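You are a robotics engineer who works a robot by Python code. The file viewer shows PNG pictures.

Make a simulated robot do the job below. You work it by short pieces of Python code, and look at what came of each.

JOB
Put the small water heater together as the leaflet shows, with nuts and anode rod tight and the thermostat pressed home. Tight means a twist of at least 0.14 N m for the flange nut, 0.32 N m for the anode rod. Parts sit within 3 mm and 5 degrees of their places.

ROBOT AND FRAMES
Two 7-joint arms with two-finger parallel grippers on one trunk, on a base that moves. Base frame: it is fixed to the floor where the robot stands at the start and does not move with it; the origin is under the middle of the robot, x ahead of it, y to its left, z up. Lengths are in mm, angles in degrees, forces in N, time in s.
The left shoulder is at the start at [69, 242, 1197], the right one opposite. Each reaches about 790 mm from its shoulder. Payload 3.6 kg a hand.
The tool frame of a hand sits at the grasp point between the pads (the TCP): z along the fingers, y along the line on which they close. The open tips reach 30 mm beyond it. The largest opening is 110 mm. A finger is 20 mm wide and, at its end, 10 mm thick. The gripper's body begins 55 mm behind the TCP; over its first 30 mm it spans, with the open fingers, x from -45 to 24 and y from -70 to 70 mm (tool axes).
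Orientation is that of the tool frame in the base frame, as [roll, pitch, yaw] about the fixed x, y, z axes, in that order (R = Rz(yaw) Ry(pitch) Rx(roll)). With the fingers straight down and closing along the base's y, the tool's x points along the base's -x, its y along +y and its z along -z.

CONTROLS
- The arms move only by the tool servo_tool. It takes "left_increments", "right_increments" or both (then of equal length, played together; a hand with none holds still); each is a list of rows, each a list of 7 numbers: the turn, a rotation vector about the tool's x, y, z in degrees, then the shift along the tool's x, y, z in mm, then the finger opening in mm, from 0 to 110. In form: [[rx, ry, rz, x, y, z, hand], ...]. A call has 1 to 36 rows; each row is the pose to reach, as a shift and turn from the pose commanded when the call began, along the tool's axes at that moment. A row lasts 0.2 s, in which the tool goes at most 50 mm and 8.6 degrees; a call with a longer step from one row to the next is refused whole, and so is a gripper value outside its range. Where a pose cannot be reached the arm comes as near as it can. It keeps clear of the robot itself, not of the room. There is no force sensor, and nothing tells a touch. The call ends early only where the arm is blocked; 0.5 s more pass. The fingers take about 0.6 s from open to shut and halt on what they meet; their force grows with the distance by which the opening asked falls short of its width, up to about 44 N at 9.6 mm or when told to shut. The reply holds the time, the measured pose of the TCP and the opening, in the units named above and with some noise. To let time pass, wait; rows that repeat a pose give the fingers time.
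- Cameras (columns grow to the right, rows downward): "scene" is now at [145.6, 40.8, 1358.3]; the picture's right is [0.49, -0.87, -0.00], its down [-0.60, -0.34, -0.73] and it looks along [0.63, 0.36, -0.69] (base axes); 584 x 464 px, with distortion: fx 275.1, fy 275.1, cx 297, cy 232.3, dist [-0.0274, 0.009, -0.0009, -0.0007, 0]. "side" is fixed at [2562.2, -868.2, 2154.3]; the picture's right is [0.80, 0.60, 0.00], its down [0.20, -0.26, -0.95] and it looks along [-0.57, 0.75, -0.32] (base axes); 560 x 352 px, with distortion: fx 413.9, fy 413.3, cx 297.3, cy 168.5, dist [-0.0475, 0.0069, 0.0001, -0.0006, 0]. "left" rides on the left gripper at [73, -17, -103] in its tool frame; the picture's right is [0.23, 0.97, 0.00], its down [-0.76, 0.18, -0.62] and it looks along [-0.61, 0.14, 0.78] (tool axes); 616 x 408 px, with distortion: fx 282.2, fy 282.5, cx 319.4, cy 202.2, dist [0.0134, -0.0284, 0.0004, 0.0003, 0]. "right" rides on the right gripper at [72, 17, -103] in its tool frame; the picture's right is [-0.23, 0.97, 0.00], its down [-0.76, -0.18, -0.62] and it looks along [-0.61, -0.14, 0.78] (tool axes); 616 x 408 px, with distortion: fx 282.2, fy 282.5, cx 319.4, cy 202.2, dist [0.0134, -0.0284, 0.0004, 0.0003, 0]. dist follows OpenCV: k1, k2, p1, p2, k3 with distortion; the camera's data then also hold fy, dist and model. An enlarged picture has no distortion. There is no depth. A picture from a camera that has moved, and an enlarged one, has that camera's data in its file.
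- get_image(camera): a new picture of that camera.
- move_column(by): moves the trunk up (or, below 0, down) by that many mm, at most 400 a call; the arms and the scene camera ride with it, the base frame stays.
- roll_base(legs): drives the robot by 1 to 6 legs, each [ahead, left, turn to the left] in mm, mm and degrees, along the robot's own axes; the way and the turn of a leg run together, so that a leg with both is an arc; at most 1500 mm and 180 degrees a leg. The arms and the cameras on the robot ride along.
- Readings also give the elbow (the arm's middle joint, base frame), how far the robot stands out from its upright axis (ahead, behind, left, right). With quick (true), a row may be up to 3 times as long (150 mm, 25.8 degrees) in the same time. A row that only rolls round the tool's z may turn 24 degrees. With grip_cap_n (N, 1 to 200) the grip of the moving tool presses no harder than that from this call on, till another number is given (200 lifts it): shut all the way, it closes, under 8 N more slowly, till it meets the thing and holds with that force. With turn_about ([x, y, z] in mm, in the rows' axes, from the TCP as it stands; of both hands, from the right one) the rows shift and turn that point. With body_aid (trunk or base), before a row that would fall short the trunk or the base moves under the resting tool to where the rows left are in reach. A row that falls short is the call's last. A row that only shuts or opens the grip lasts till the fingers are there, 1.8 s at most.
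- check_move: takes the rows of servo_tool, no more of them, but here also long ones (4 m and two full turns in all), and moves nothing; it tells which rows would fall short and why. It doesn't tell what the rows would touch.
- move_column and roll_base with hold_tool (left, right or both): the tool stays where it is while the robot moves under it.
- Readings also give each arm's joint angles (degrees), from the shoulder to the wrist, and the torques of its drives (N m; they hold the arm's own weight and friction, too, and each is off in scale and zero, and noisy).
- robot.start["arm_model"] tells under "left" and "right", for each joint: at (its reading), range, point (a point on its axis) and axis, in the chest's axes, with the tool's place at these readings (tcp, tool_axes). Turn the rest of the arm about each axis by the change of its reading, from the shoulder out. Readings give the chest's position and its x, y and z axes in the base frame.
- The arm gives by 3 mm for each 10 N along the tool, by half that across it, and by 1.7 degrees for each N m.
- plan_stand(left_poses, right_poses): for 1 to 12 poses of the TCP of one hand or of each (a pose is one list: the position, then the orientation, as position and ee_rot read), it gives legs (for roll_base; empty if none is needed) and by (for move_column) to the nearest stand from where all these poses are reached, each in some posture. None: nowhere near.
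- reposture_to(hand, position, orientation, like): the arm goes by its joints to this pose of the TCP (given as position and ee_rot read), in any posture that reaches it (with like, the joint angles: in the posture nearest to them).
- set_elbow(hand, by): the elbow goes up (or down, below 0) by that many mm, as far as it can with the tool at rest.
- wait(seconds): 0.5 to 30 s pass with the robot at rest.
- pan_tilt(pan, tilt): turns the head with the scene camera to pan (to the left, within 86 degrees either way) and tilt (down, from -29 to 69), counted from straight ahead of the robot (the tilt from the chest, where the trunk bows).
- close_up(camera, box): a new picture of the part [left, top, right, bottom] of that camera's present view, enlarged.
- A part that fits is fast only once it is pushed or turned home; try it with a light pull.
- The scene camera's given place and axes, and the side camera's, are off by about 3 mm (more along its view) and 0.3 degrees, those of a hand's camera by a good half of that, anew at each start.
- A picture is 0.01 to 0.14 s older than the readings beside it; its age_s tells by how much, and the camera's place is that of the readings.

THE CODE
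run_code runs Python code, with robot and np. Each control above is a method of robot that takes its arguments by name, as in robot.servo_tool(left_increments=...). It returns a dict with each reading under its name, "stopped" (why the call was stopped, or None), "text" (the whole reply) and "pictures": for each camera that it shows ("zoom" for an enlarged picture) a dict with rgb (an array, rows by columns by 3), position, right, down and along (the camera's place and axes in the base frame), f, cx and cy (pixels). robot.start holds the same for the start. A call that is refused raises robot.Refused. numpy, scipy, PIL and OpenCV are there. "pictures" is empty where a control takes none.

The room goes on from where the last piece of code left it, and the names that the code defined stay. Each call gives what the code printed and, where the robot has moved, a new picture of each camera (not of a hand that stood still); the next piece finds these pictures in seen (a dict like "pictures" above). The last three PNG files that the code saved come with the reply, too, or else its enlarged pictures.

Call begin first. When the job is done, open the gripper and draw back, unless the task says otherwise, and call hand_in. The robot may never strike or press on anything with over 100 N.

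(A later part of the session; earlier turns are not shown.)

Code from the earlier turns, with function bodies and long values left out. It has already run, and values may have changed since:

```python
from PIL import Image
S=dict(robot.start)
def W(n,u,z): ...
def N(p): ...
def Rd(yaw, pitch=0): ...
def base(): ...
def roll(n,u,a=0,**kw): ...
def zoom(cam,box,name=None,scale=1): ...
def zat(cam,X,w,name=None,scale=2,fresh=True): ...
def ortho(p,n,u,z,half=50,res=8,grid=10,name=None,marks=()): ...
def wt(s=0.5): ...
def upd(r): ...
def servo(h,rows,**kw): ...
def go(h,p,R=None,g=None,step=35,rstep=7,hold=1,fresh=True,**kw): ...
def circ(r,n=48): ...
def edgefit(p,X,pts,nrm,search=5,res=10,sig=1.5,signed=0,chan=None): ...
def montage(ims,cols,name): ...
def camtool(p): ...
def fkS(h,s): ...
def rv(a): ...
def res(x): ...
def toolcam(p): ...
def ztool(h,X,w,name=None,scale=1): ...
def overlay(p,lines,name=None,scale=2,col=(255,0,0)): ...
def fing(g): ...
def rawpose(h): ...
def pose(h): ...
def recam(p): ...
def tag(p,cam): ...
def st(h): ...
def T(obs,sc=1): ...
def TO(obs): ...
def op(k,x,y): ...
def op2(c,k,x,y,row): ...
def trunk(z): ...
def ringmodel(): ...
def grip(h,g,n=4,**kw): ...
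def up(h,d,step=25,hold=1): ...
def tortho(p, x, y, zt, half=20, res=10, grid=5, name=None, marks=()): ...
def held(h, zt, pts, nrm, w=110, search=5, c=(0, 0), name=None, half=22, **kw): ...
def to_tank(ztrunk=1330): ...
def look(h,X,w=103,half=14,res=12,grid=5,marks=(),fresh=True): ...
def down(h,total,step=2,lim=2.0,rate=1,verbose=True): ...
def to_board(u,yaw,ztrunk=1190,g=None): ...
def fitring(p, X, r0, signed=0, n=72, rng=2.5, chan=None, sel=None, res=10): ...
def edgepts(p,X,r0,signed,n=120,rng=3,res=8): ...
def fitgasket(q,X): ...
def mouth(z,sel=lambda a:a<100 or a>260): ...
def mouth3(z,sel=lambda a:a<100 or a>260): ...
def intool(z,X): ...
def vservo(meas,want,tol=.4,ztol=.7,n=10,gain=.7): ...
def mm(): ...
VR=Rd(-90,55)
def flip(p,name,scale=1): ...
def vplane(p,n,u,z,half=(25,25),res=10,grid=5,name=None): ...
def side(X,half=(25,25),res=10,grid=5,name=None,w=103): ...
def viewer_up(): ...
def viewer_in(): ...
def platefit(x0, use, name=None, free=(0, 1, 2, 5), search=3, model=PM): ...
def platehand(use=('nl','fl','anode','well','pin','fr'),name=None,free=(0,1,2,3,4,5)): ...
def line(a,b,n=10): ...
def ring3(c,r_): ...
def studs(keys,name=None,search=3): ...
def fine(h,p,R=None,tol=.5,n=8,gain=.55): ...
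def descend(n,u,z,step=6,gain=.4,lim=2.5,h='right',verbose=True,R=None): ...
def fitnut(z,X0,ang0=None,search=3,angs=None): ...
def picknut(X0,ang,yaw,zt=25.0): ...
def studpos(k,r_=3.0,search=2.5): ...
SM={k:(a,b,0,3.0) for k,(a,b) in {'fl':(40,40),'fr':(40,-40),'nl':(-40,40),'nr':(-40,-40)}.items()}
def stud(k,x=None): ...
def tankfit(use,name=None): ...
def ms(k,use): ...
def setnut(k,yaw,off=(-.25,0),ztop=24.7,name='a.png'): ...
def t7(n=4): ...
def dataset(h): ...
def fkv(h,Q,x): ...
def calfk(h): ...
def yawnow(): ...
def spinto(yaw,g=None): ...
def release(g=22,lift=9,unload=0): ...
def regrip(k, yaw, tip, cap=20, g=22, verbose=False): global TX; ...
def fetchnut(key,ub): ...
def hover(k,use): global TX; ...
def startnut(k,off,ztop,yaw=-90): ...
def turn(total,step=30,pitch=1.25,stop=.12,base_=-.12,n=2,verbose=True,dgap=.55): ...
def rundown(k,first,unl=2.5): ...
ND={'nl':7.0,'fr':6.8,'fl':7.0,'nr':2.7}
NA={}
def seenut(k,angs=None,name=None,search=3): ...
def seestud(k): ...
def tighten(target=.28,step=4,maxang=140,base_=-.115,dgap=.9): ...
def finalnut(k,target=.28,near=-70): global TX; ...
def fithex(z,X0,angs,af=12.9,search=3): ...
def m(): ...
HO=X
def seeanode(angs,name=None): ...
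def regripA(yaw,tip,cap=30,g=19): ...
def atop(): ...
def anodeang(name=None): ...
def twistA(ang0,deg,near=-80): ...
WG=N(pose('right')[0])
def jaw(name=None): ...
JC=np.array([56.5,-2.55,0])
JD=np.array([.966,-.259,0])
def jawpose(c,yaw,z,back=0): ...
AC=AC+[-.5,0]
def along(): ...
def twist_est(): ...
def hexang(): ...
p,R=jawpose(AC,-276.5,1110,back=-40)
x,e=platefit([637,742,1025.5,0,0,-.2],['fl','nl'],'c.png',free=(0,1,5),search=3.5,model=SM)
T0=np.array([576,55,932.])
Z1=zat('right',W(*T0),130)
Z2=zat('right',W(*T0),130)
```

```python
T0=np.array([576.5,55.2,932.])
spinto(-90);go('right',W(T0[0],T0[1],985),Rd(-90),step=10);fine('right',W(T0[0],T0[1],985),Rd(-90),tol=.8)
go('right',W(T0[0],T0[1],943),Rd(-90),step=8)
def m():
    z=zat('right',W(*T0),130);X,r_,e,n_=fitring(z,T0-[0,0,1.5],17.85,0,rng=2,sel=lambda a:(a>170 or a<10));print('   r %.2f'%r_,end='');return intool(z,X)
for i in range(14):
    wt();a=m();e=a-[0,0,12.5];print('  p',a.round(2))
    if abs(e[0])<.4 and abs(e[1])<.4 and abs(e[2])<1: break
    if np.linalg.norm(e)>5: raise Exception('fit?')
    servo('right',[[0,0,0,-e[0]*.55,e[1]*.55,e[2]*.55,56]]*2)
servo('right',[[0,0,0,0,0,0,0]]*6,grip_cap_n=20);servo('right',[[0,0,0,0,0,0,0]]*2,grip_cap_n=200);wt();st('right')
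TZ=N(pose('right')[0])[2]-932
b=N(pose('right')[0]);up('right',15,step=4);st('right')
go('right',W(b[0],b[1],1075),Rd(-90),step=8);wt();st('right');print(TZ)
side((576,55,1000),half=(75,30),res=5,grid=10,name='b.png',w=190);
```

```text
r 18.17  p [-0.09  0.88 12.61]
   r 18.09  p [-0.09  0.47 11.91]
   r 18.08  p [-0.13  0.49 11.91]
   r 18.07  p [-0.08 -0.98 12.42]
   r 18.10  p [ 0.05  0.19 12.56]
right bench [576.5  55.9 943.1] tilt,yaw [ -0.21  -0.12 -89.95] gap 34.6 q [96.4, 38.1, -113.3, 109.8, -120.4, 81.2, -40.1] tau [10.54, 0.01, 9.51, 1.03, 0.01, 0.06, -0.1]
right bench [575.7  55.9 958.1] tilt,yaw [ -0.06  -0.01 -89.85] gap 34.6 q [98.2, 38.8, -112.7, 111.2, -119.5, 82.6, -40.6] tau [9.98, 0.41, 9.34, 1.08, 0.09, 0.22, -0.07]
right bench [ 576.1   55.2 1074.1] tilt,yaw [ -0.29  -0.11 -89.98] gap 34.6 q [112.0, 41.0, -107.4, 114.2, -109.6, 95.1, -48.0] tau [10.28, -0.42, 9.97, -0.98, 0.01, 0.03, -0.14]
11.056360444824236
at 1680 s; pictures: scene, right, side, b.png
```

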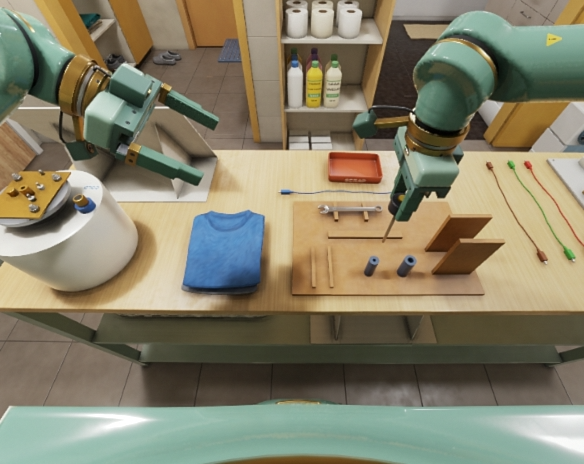

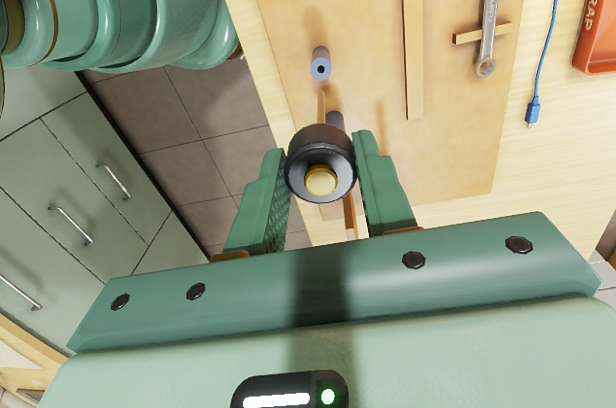

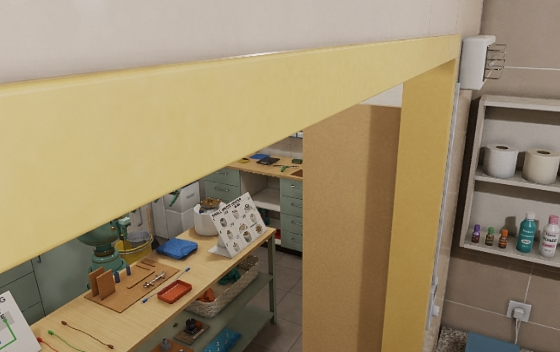

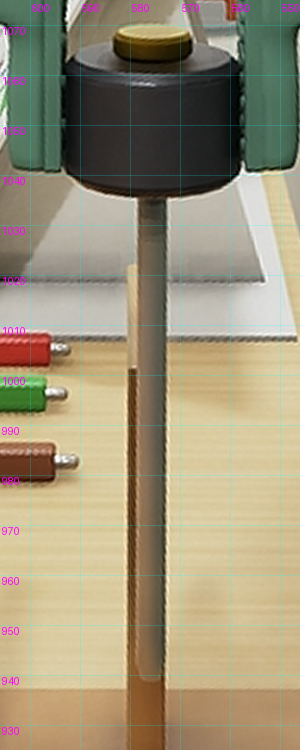

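```python
trunk(1340)
p,R=pose('right');go('right',W(620,base()[1]-160,1230),R,step=25)
roll(150,900);viewer_in()
go('right',W(636,736,1230),Rd(-90),step=20);go('right',W(636,736,1190),Rd(-90),step=12)
ims=[]
for yaw in (0,-180,-90):
    spinto(yaw);fine('right',W(636,736,1190),Rd(yaw),tol=.8);wt();st('right')
    z=zat('left',W(636,736,1100),190);ims.append(vplane(z,636,736,1100,half=(80,22),res=5.5,grid=10))
montage(ims,3,'a.png')
x,e=platefit([637,742,1025.5,0,0,-.25],['nl','fl','fr'],'b.png',free=(0,1,2,5),search=3.5,model=SM);print(x,e)
```

```text
base [153.8 896.2   0.7]
right bench [ 635.9  735.9 1190.3] tilt,yaw [-0.19 -0.11 -0.11] gap 34.6 q [112.8, 32.6, -110.5, 93.7, -102.8, 96.0, -151.7] tau [11.68, -0.33, 9.77, -2.35, 0.03, 0.09, -0.1]
right bench [ 636.2  736.4 1190.5] tilt,yaw [  -0.19    0.15 -179.94] gap 34.6 q [103.7, 34.6, -97.5, 93.7, -115.0, 106.7, 25.0] tau [11.97, -0.32, 10.54, -1.28, -0.02, 0.05, -0.12]
right bench [ 635.5  736.1 1189.9] tilt,yaw [ -0.03  -0.1  -90.27] gap 34.6 q [109.2, 33.6, -105.4, 93.7, -107.6, 100.3, -62.6] tau [11.76, -0.28, 10.06, -1.86, -0.04, 0.07, -0.07]
[ 637.293  741.199 1025.938    0.       0.      -0.218] [ 0.01  0.01 -0.01 -0.    0.01 -0.01]
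at 1703 s; pictures: scene, right, left, side, a.png, b.png
```

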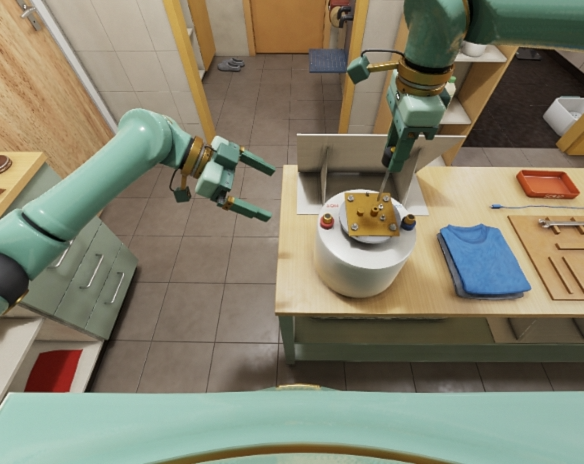

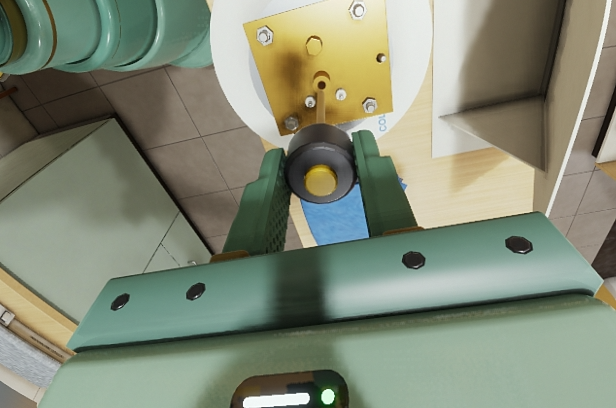

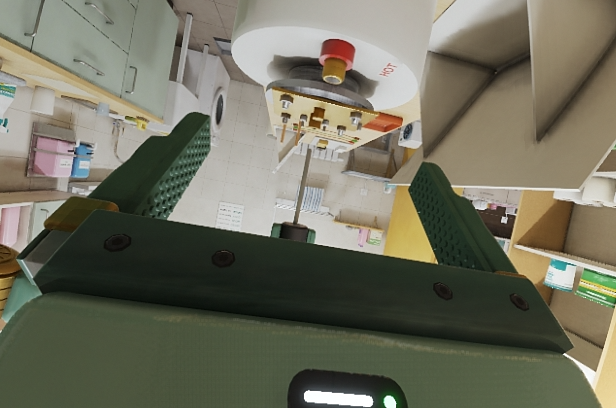

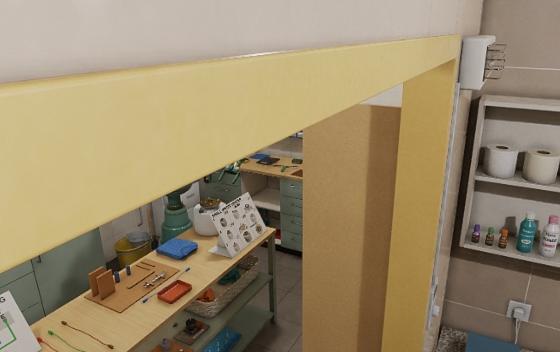

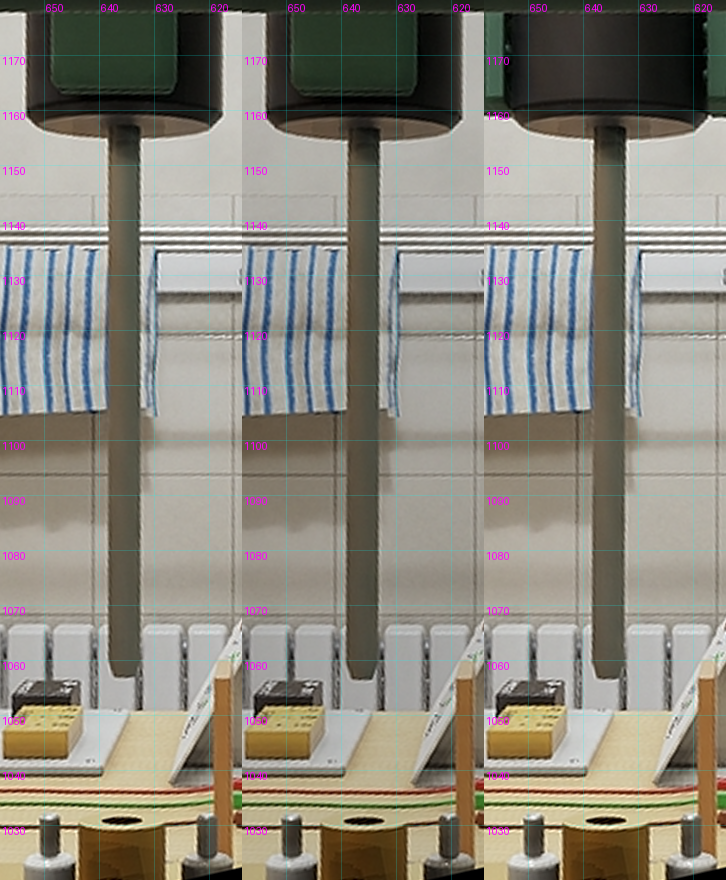

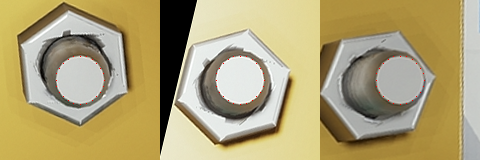

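```python
TX=x.copy();B0=np.array([TX[0]-1,TX[1]-6.3,TX[2]-13.2+18.3])
z=zat('right',W(*B0),103);X,sc=edgefit(z,B0,*circ(3.6),search=2.5);print(B0,X,sc)
a=ortho(z,*B0,half=12,res=13,grid=5,marks=[(X[0],X[1],3.6)]);B0=X
t=W(B0[0],B0[1],B0[2]+133.8+2.5)
go('right',t+[0,0,3],Rd(-90),step=8);print(fine('right',t,Rd(-90),tol=.45,n=14));wt();st('right')
b=side(B0+[0,0,2],half=(12,12),res=13)
z=zat('right',W(*B0),103);c=ortho(z,*B0,half=12,res=13,grid=5,marks=[(X[0],X[1],3.6)])
montage([a,b,c],3,'a.png');zat('scene',W(*B0),45,'b.png',1);
```

```text
[ 636.293  734.899 1031.038] [ 636.368  734.574 1031.038] 4.832239858678419
[0.13 0.17 0.25]
right bench [ 636.9  734.1 1168.4] tilt,yaw [  0.01   0.01 -90.  ] gap 34.6 q [106.8, 33.9, -105.9, 93.9, -108.6, 97.8, -61.7] tau [11.8, -0.07, 10.22, -1.55, -0.01, 0.06, -0.13]
at 1711 s; pictures: scene, right, side, a.png, b.png
```

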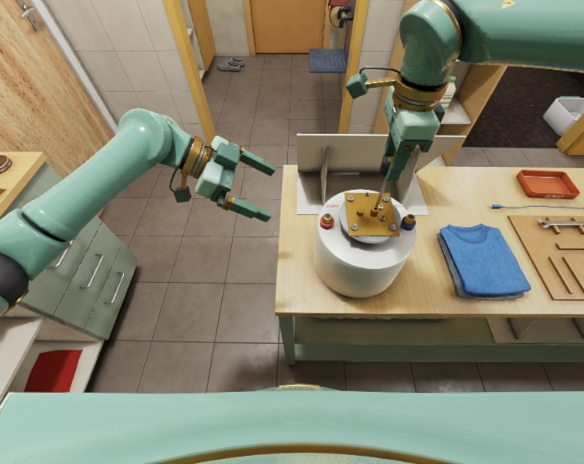

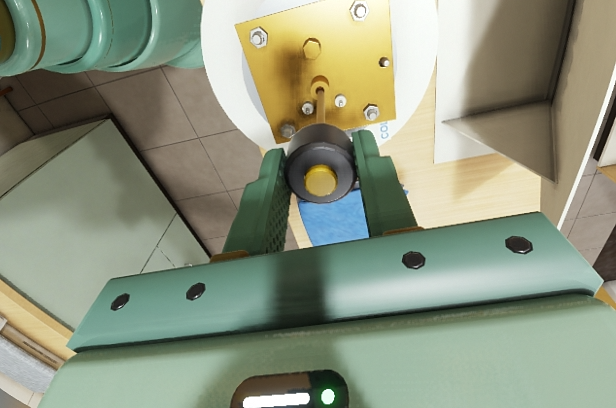

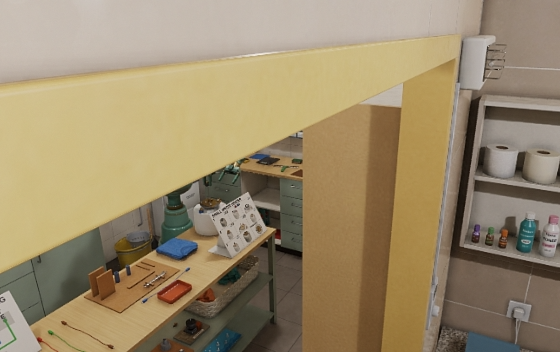

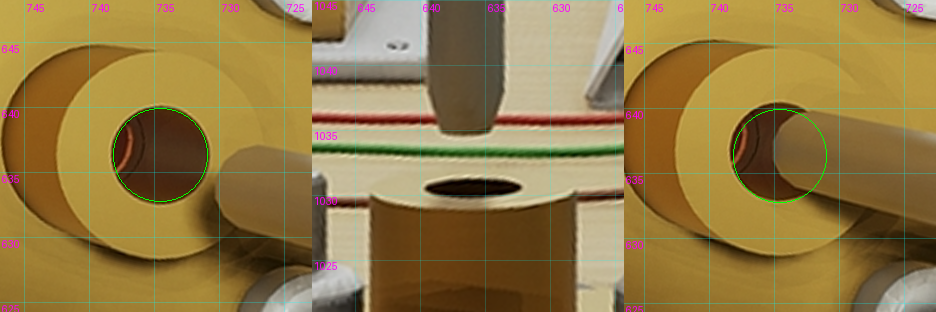

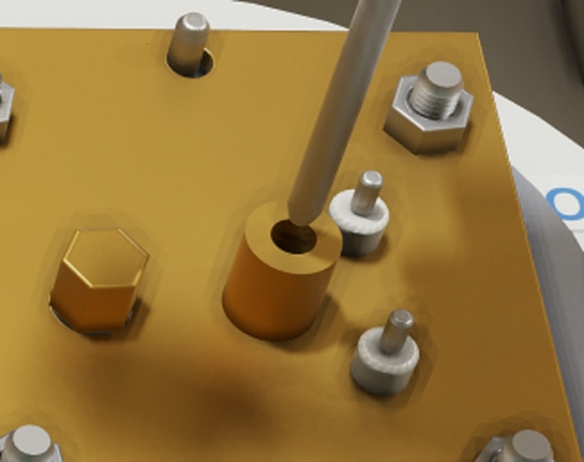

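```python
free=descend(B0[0],B0[1]+.1,1152,step=2.5,gain=.3,lim=2.3,verbose=False);print(free,N(pose('right')[0]))
if free: free=descend(B0[0],B0[1]+.1,1086,step=8,gain=.3,lim=2.6,verbose=True)
if free: free=descend(B0[0],B0[1]+.1,1064,step=2,gain=.2,lim=2.6)
wt();st('right');side(B0+[0,0,8],half=(26,32),res=9,name='a.png');
```

```text
True [ 634.855  736.68  1150.278]
 cmd 1142.3 [ 636.   735.8 1142.4] lag 0.1 34.6 [11.71, 0.21, 10.73, -1.45, 0.03, -0.05, -0.14]
 cmd 1134.3 [ 636.5  735.2 1135.5] lag 1.2 34.6 [11.86, -0.39, 10.17, -1.6, -0.09, -0.06, -0.19]
 cmd 1126.3 [ 635.7  735.6 1126.7] lag 0.5 34.6 [12.16, 0.32, 10.18, -0.64, -0.06, -0.01, -0.08]
 cmd 1118.3 [ 636.4  735.3 1119.1] lag 0.9 34.6 [11.84, -0.35, 10.39, -1.32, -0.09, -0.09, -0.16]
 cmd 1110.3 [ 635.2  735.1 1110.2] lag -0.1 34.6 [11.98, -0.2, 9.69, -1.02, -0.24, 0.03, -0.07]
 cmd 1102.3 [ 636.1  735.6 1103.5] lag 1.2 34.6 [12.0, 0.08, 9.9, -0.78, -0.21, 0.01, -0.1]
 cmd 1094.3 [ 636.1  735.3 1095.5] lag 1.3 34.6 [11.74, -0.11, 9.5, -1.68, -0.22, -0.09, -0.11]
 cmd 1086.3 [ 637.2  733.6 1088.4] lag 2.1 34.6 [12.04, 0.56, 8.88, -1.57, -0.65, 0.07, -0.13]
 cmd 1086.0 [ 637.6  733.9 1087.1] lag 1.1 34.6 [12.01, 0.25, 9.59, -1.51, -0.38, -0.03, -0.14]
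 cmd 1085.1 [ 637.3  733.6 1085.5] lag 0.5 34.6 [11.91, 0.69, 9.35, -1.97, -0.51, 0.01, -0.18]
 cmd 1083.1 [ 636.2  733.9 1083.5] lag 0.4 34.6 [11.69, 0.55, 9.86, -0.74, -0.11, 0.0, -0.12]
 cmd 1081.1 [ 636.2  733.9 1080.8] lag -0.3 34.6 [11.7, 0.49, 9.97, -0.2, -0.08, 0.0, -0.09]
 cmd 1079.1 [ 635.6  734.5 1079.2] lag 0.1 34.6 [11.6, -0.01, 9.94, -0.66, -0.06, -0.03, -0.11]
 cmd 1077.1 [ 636.1  734.6 1076.9] lag -0.1 34.6 [11.84, -0.17, 9.98, -0.35, -0.13, 0.01, -0.08]
 cmd 1075.1 [ 636.3  734.1 1075. ] lag -0.1 34.6 [11.97, 0.19, 10.02, -0.49, -0.25, -0.08, -0.11]
 cmd 1073.1 [ 636.2  734.1 1072. ] lag -1.1 34.6 [11.88, -0.07, 10.0, -0.46, 0.0, 0.03, -0.08]
 cmd 1071.1 [ 636.3  734.6 1070.5] lag -0.6 34.6 [11.83, -0.49, 10.11, -0.54, 0.02, 0.06, -0.17]
 cmd 1069.1 [ 636.   734.9 1068.2] lag -0.9 34.6 [11.93, -0.3, 9.97, 0.36, -0.06, 0.04, -0.06]
 cmd 1067.1 [ 636.6  734.3 1066.9] lag -0.1 34.6 [11.81, 0.35, 9.8, 0.32, -0.06, -0.02, -0.07]
 cmd 1065.1 [ 636.4  734.7 1064.7] lag -0.4 34.6 [11.86, -0.22, 10.01, 0.16, -0.19, -0.05, -0.07]
 cmd 1064.0 [ 635.6  734.9 1063.9] lag -0.1 34.6 [12.18, -0.73, 11.03, 0.17, -0.04, -0.17, -0.08]
right bench [ 636.1  734.7 1064.1] tilt,yaw [ -0.04  -0.12 -90.05] gap 34.6 q [94.9, 32.5, -108.2, 91.8, -114.0, 86.9, -55.9] tau [12.46, -0.76, 11.27, 0.11, 0.15, -0.28, -0.11]
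at 1729 s; pictures: scene, right, side, a.png
```

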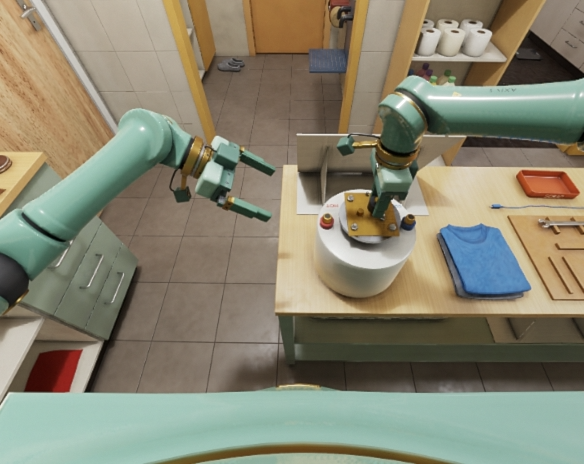

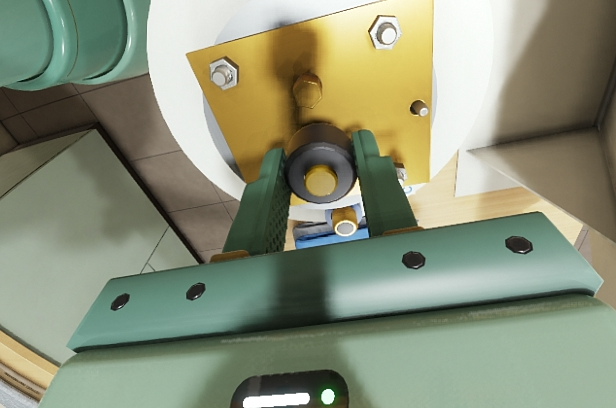

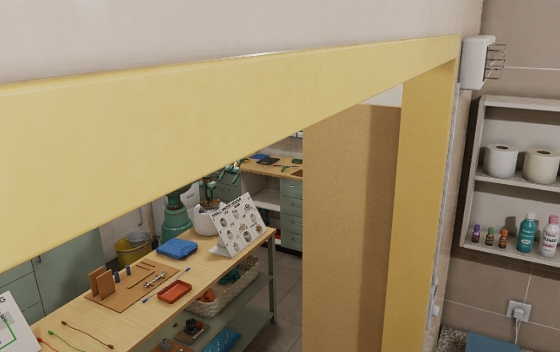

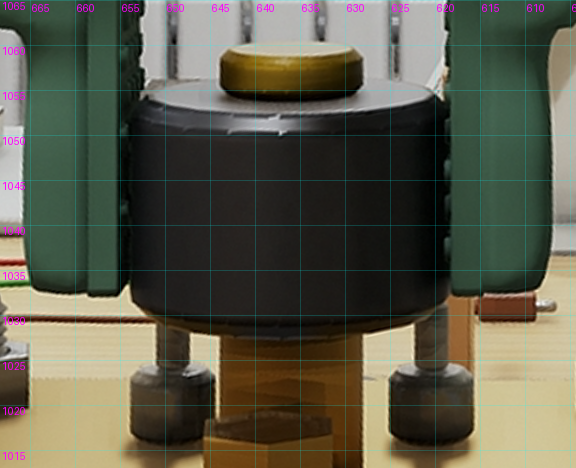

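```python
a=side(B0+[0,0,8],half=(22,26),res=9)
z0=N(pose('right')[0])[2]
descend(B0[0],B0[1]+.1,1053.5,step=1.2,gain=.0,lim=6.5)
wt();st('right');b=side(B0+[0,0,8],half=(22,26),res=9);montage([a,b],2,'a.png')
```

```text
cmd 1062.9 [ 636.1  734.5 1061.8] lag -1.1 34.6 [10.72, -0.26, 9.37, -0.89, -0.17, -0.35, -0.18]
 cmd 1061.7 [ 635.9  734.4 1061.9] lag 0.2 34.6 [10.3, -0.69, 8.43, -1.13, -0.19, -0.43, -0.15]
 cmd 1060.5 [ 636.1  734.5 1062.1] lag 1.6 34.6 [9.83, -0.97, 7.67, -0.44, -0.05, -0.32, -0.2]
 cmd 1059.3 [ 636.2  734.7 1062.9] lag 3.6 34.6 [8.04, -1.2, 6.28, -0.42, -0.17, -0.58, -0.13]
 cmd 1058.1 [ 636.   734.8 1062.3] lag 4.2 34.6 [7.53, 0.01, 5.34, 0.04, -0.22, -0.52, -0.17]
 cmd 1056.9 [ 636.3  734.7 1062.3] lag 5.4 34.6 [7.0, -1.23, 4.45, -0.34, -0.13, -0.37, -0.09]
 cmd 1055.7 [ 636.6  735.8 1062.5] lag 6.8 34.6 [6.76, -0.28, 3.35, 0.37, -0.32, -0.52, -0.14]
right bench [ 636.5  735.7 1062.4] tilt,yaw [ -0.01  -0.02 -90.  ] gap 34.6 q [94.7, 32.5, -108.1, 91.4, -113.9, 86.8, -56.3] tau [6.82, -0.3, 3.48, 0.13, -0.29, -0.52, -0.12]
at 1733 s; pictures: scene, side, a.png
```

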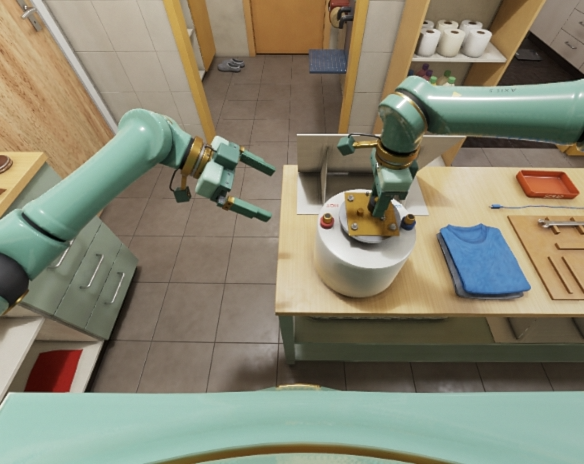

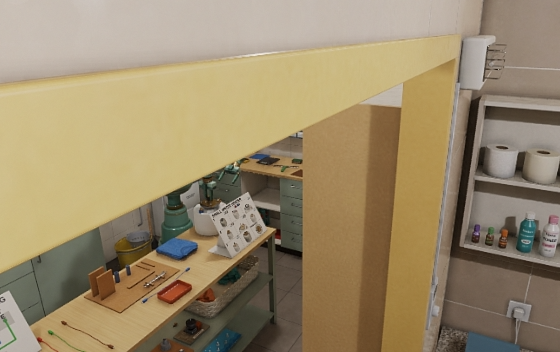

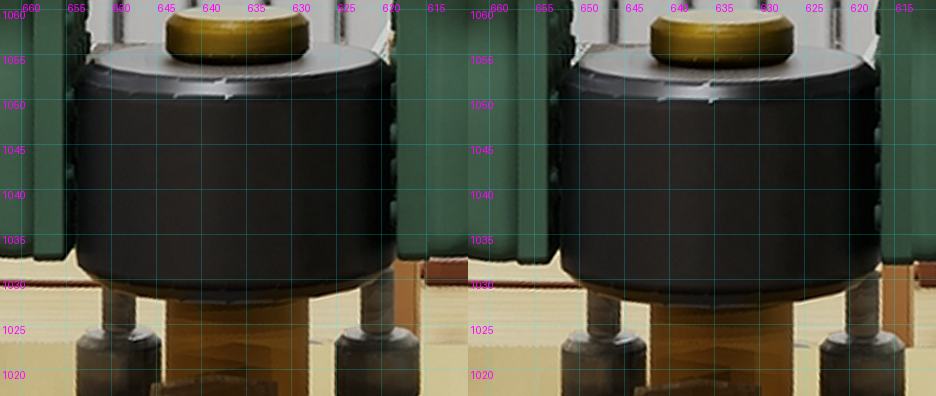

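```python
go('left',W(630,975,1032),VR,step=15);wt()
a=side(B0+[0,0,2],half=(14,26),res=14,w=103)
def t13(): 
    v=[]
    for i in range(4): wt();v.append(S['right_joint torques'])
    return np.mean(v,0).round(2)
print('pressed',t13())
up('right',6.5,step=3.5);print('neutral',N(pose('right')[0]).round(1),t13())
for i in range(2):
    up('right',1.3);print('pull',N(pose('right')[0]).round(1),t13())
b=side(B0+[0,0,2],half=(14,26),res=14,w=103);montage([a,b],1,'a.png')
```

```text
go: off by [ 2.3 -1.9 -1.9] 
pressed [ 6.8  -0.36  3.53 -0.14 -0.27 -0.47 -0.16]
neutral [ 635.8  736.  1062.9] [10.73 -0.39  8.74 -0.39 -0.16 -0.34 -0.14]
pull [ 635.7  736.4 1062.8] [11.78 -0.03  9.84 -0.65 -0.22 -0.2  -0.13]
pull [ 635.7  736.3 1062.8] [12.78  0.08 10.9  -0.99 -0.36 -0.2  -0.12]
at 1746 s; pictures: scene, left, side, a.png
```

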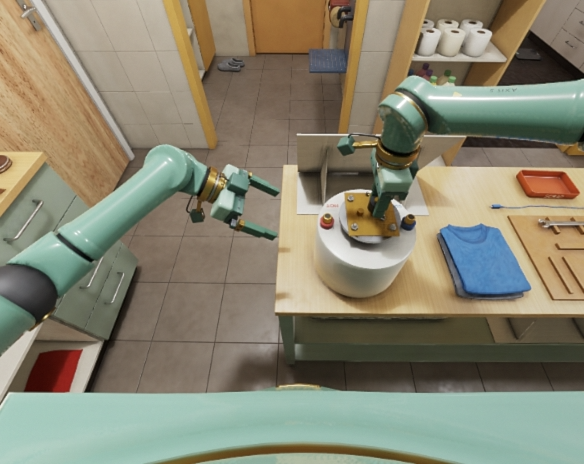

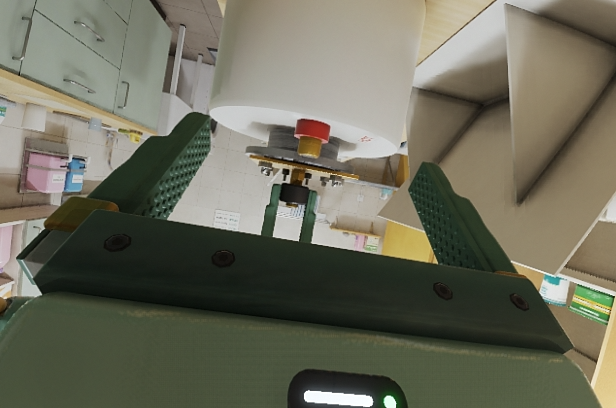

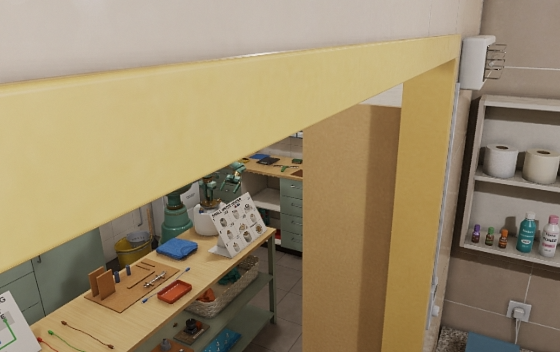

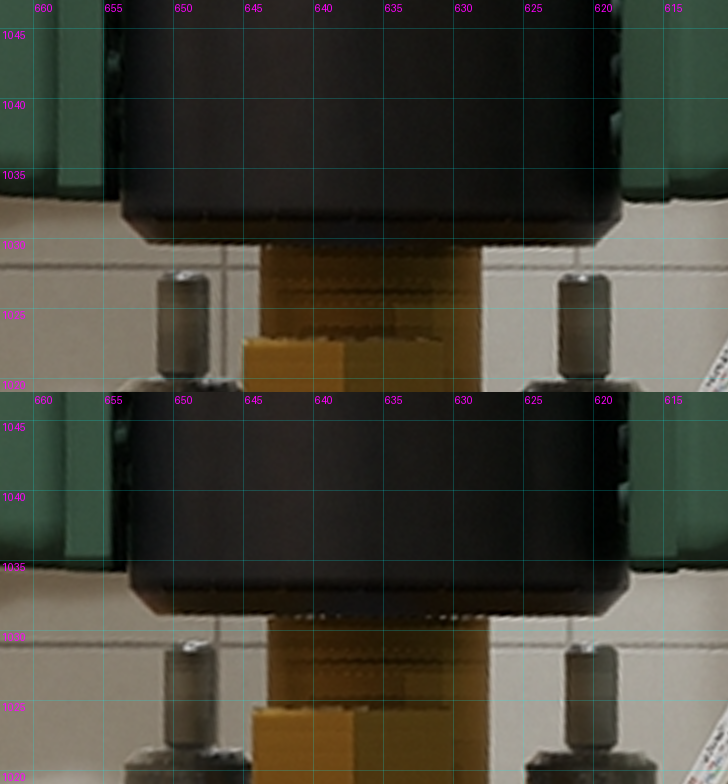

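```python
up('right',1.4);print('pull',N(pose('right')[0]).round(1),t13())
a=side(B0+[0,0,2],half=(10,26),res=12,w=103)
b_=N(pose('right')[0]);
servo('right',[[0,0,0,0,0,d,0] for d in (2.5,5,7.5,10,10.5,10.5)]);print('press',N(pose('right')[0]).round(1),t13())
up('right',7,step=3.5);print('neutral',N(pose('right')[0]).round(1),t13())
grip('right',60);up('right',70,step=12);wt()
b=side(B0+[0,0,2],half=(10,26),res=12,w=103);montage([a,b],1,'a.png')
side((636,760,1015),half=(50,80),res=6,grid=0,name='b.png',w=160);
```

```text
pull [ 636.8  734.7 1063.8] [13.84  0.28 12.2  -1.48 -0.45 -0.22 -0.13]
press [ 635.7  735.3 1063.1] [ 7.05 -0.8   4.43 -0.12 -0.31 -0.75 -0.12]
neutral [ 636.4  734.6 1062.6] [11.43 -0.12  9.32 -0.74 -0.3  -0.27 -0.12]
at 1758 s; pictures: scene, right, side, a.png, b.png
```

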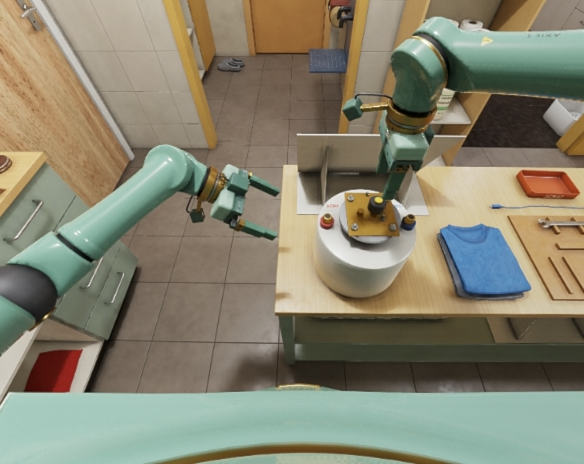

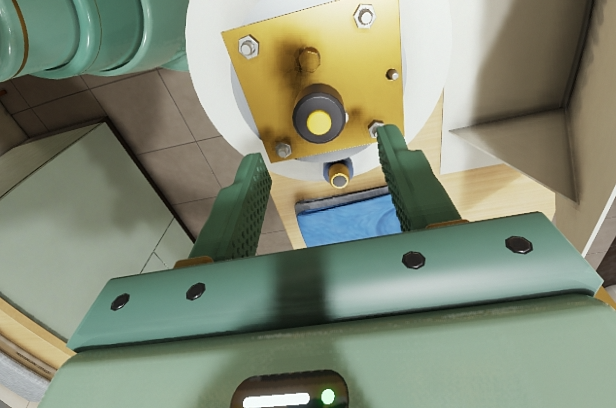

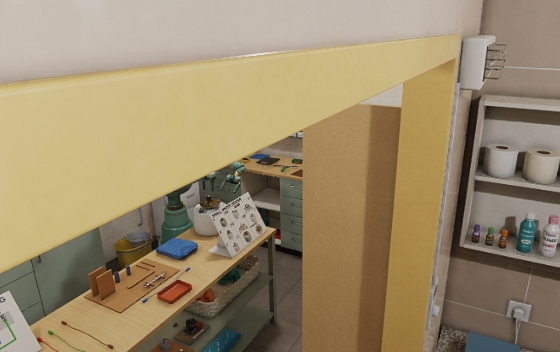

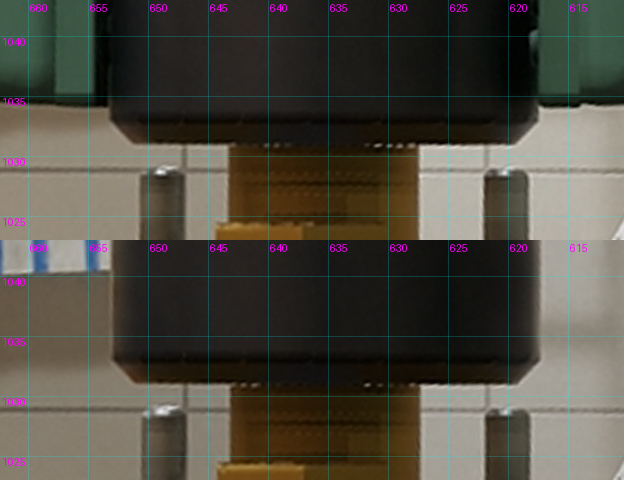

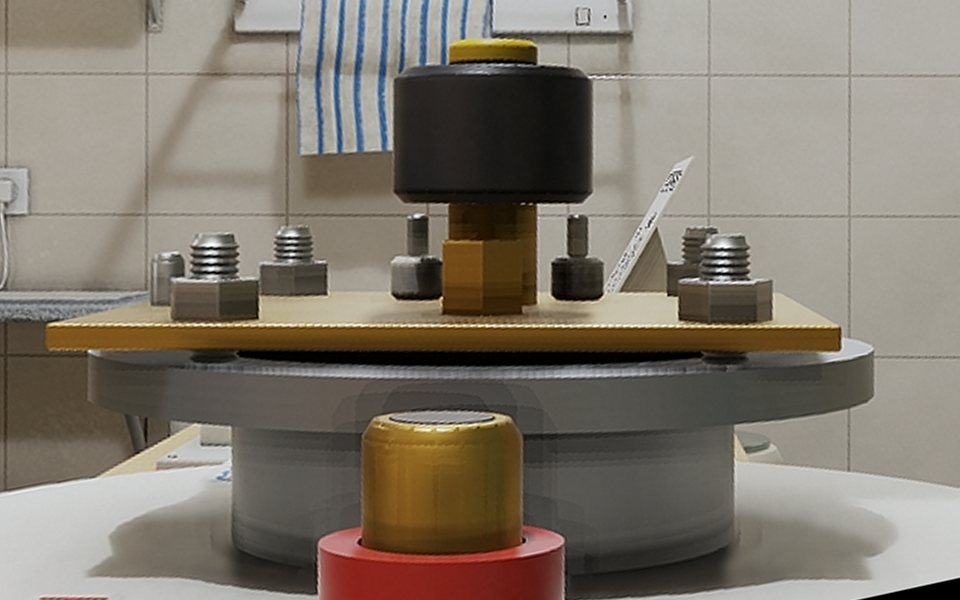

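```python
ND.update(nl=7.3,fl=7.2,fr=7.2,nr=7.2)
ims=[]
for k,yaw in (('nl',-70),('fl',-70),('fr',-100),('nr',-100)):
    s_=stud(k);go('right',W(s_[0],s_[1],1125),Rd(yaw),g=60);wt()
    z,X,sc,a=seenut(k,angs=range(0,60,2),name='t.png');ims.append(np.array(Image.open('t.png'))[::2,::2]);print(k,'now',a,'after tightening',NA[k],'score %.1f'%sc)
go('right',W(636,775,1130),Rd(-90));wt();HO[:2]=[636.3,765]
X,a,sc=anodeang('t.png');ims.append(np.array(Image.open('t.png'))[::2,::2]);print('anode',X,a,sc)
x,e=platefit(TX,['nl','fl'],free=(0,1,2,5),search=3,model=SM);print('studs',x,'anode head off its place',(X[:2]-x[:2]-[0,24]).round(1))
montage(ims,5,'t.png')
go('left',W(630,985,990),VR,step=15);wt()
side((636,835,985),half=(22,36),res=9,grid=0,name='a.png',w=140)
zat('side',W(637,742,1005),34,'b.png',1.5);
```

```text
nl now 36 after tightening 34 score 5.8
fl now 14 after tightening 14 score 5.4
fr now 8 after tightening 8 score 4.7
go: off by [1.8 1.1 2.5] 
nr now 54 after tightening 52 score 4.9
anode [ 635.675  765.75  1024.912] 5.0 3.436816701029178
studs [ 636.581  741.98  1024.778    0.       0.      -0.22 ] anode head off its place [-0.9 -0.2]
at 1768 s; pictures: scene, right, left, side, t.png, a.png, b.png
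```

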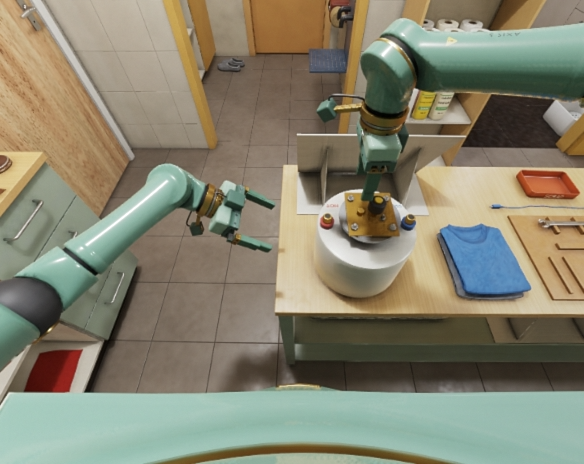

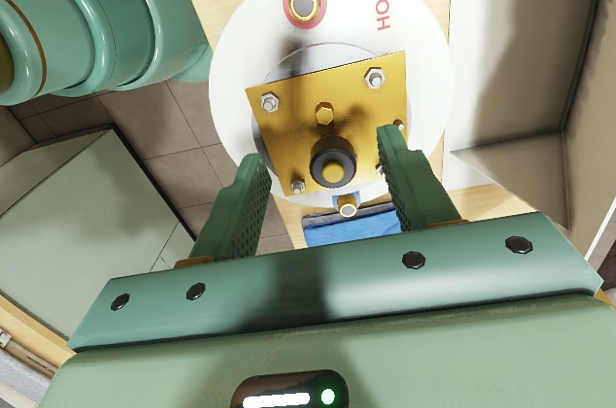

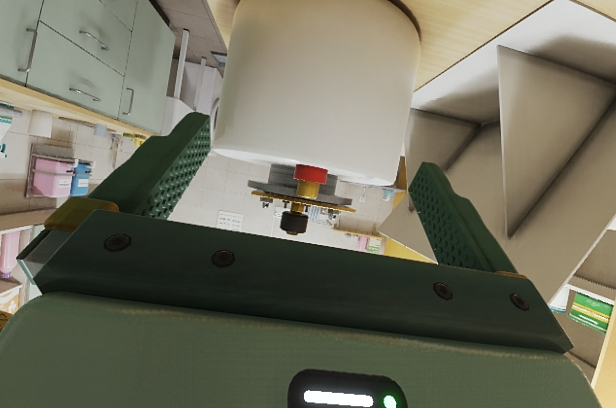

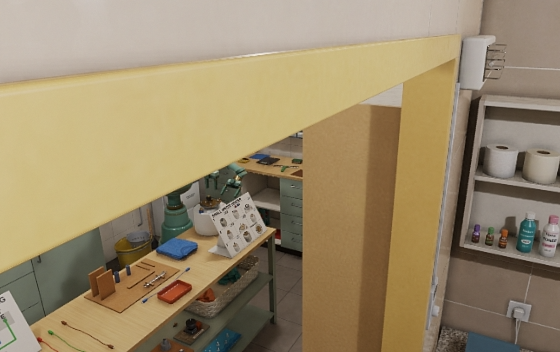

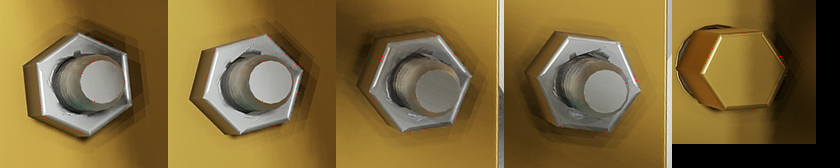

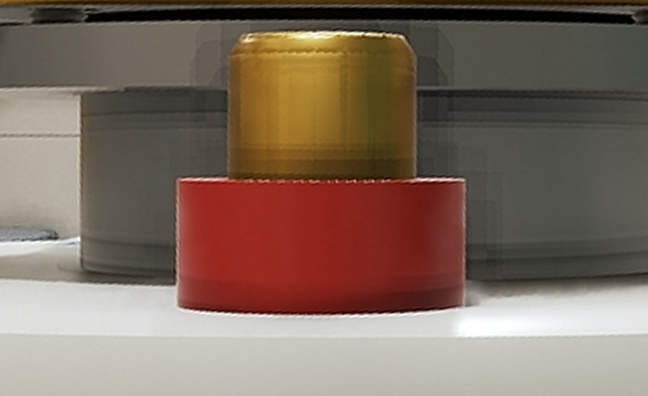

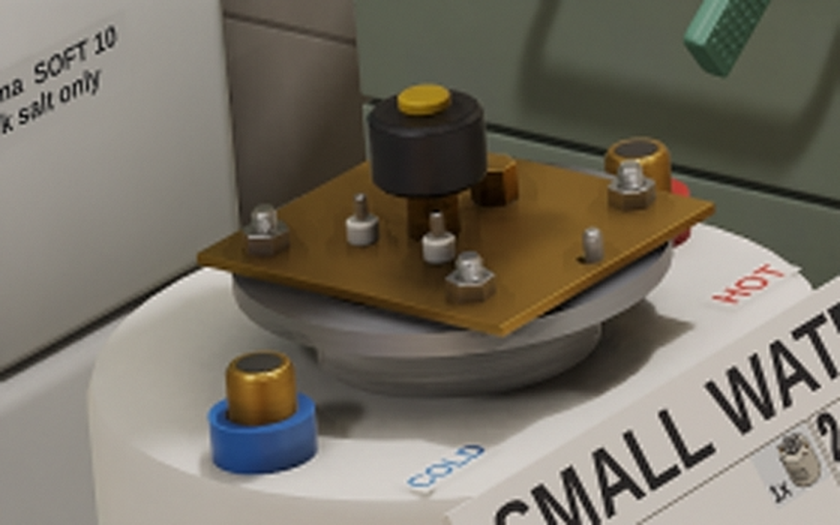

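```python
go('right',W(620,740,1220),Rd(-90),g=110);go('right',W(480,620,1250),Rd(-90))
go('left',W(600,1080,1100),VR);go('left',W(520,1130,1230),VR)
upd(robot.pan_tilt(pan=-25,tilt=50));wt(1.0);st('right');st('left')
zoom('side',[60,185,290,335],'a.png',1.8);
```

```text
go: off by [0.8 1.3 2.6] 
right bench [ 478.5  619.2 1249.8] tilt,yaw [ -0.12  -0.05 -90.03] gap 109.9 q [127.3, 67.1, -106.8, 129.7, -108.1, 114.7, -66.1] tau [7.0, -3.3, 8.55, -2.61, 0.0, 0.05, -0.1]
left bench [ 520.2 1131.4 1232.2] tilt,yaw [ -0.18 -55.07 -89.87] gap 109.8 q [45.2, 71.0, -33.1, 116.3, 150.9, -85.4, -29.8] tau [9.26, 9.49, 7.16, 1.44, 0.75, 0.54, -0.05]
at 1777 s; pictures: scene, right, left, side, a.png
```

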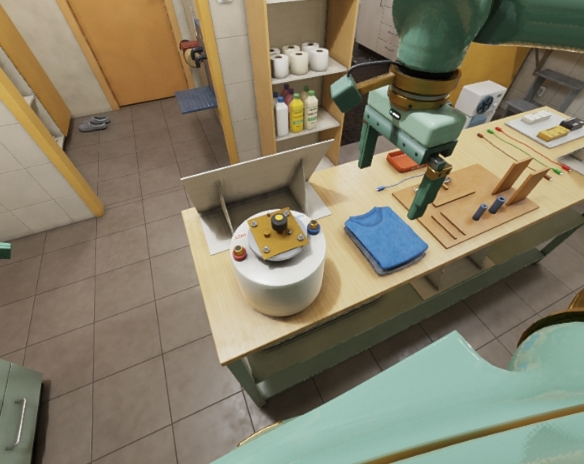

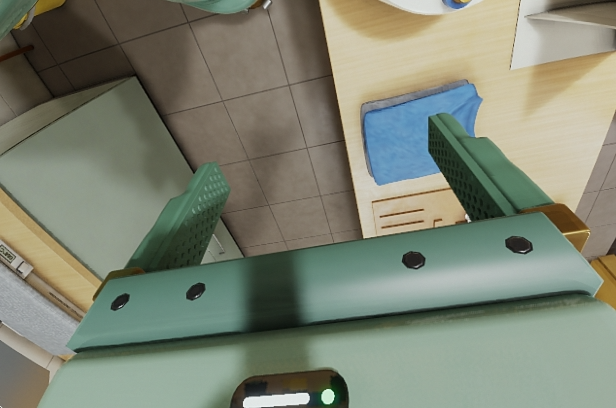

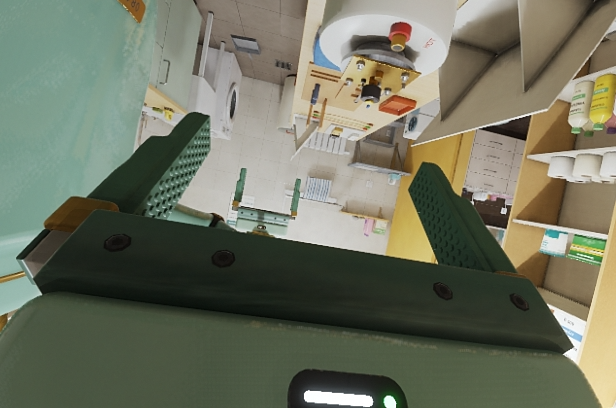

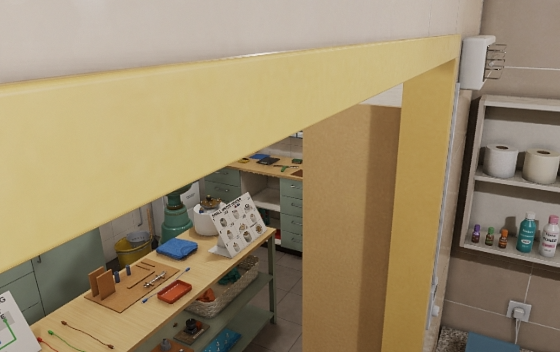

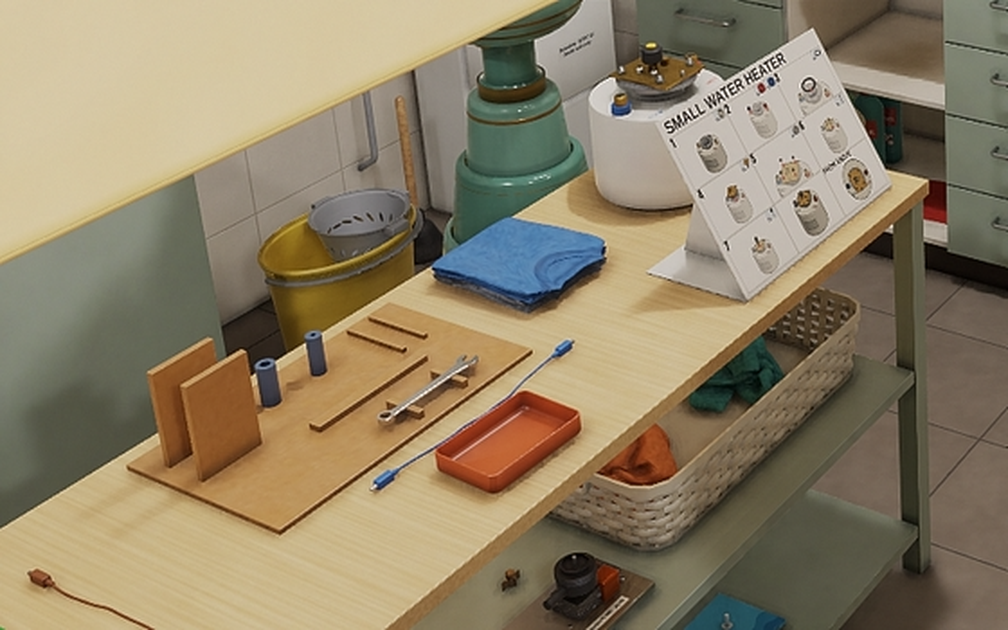

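Request:
hand_in()

```text
Handed in.
```

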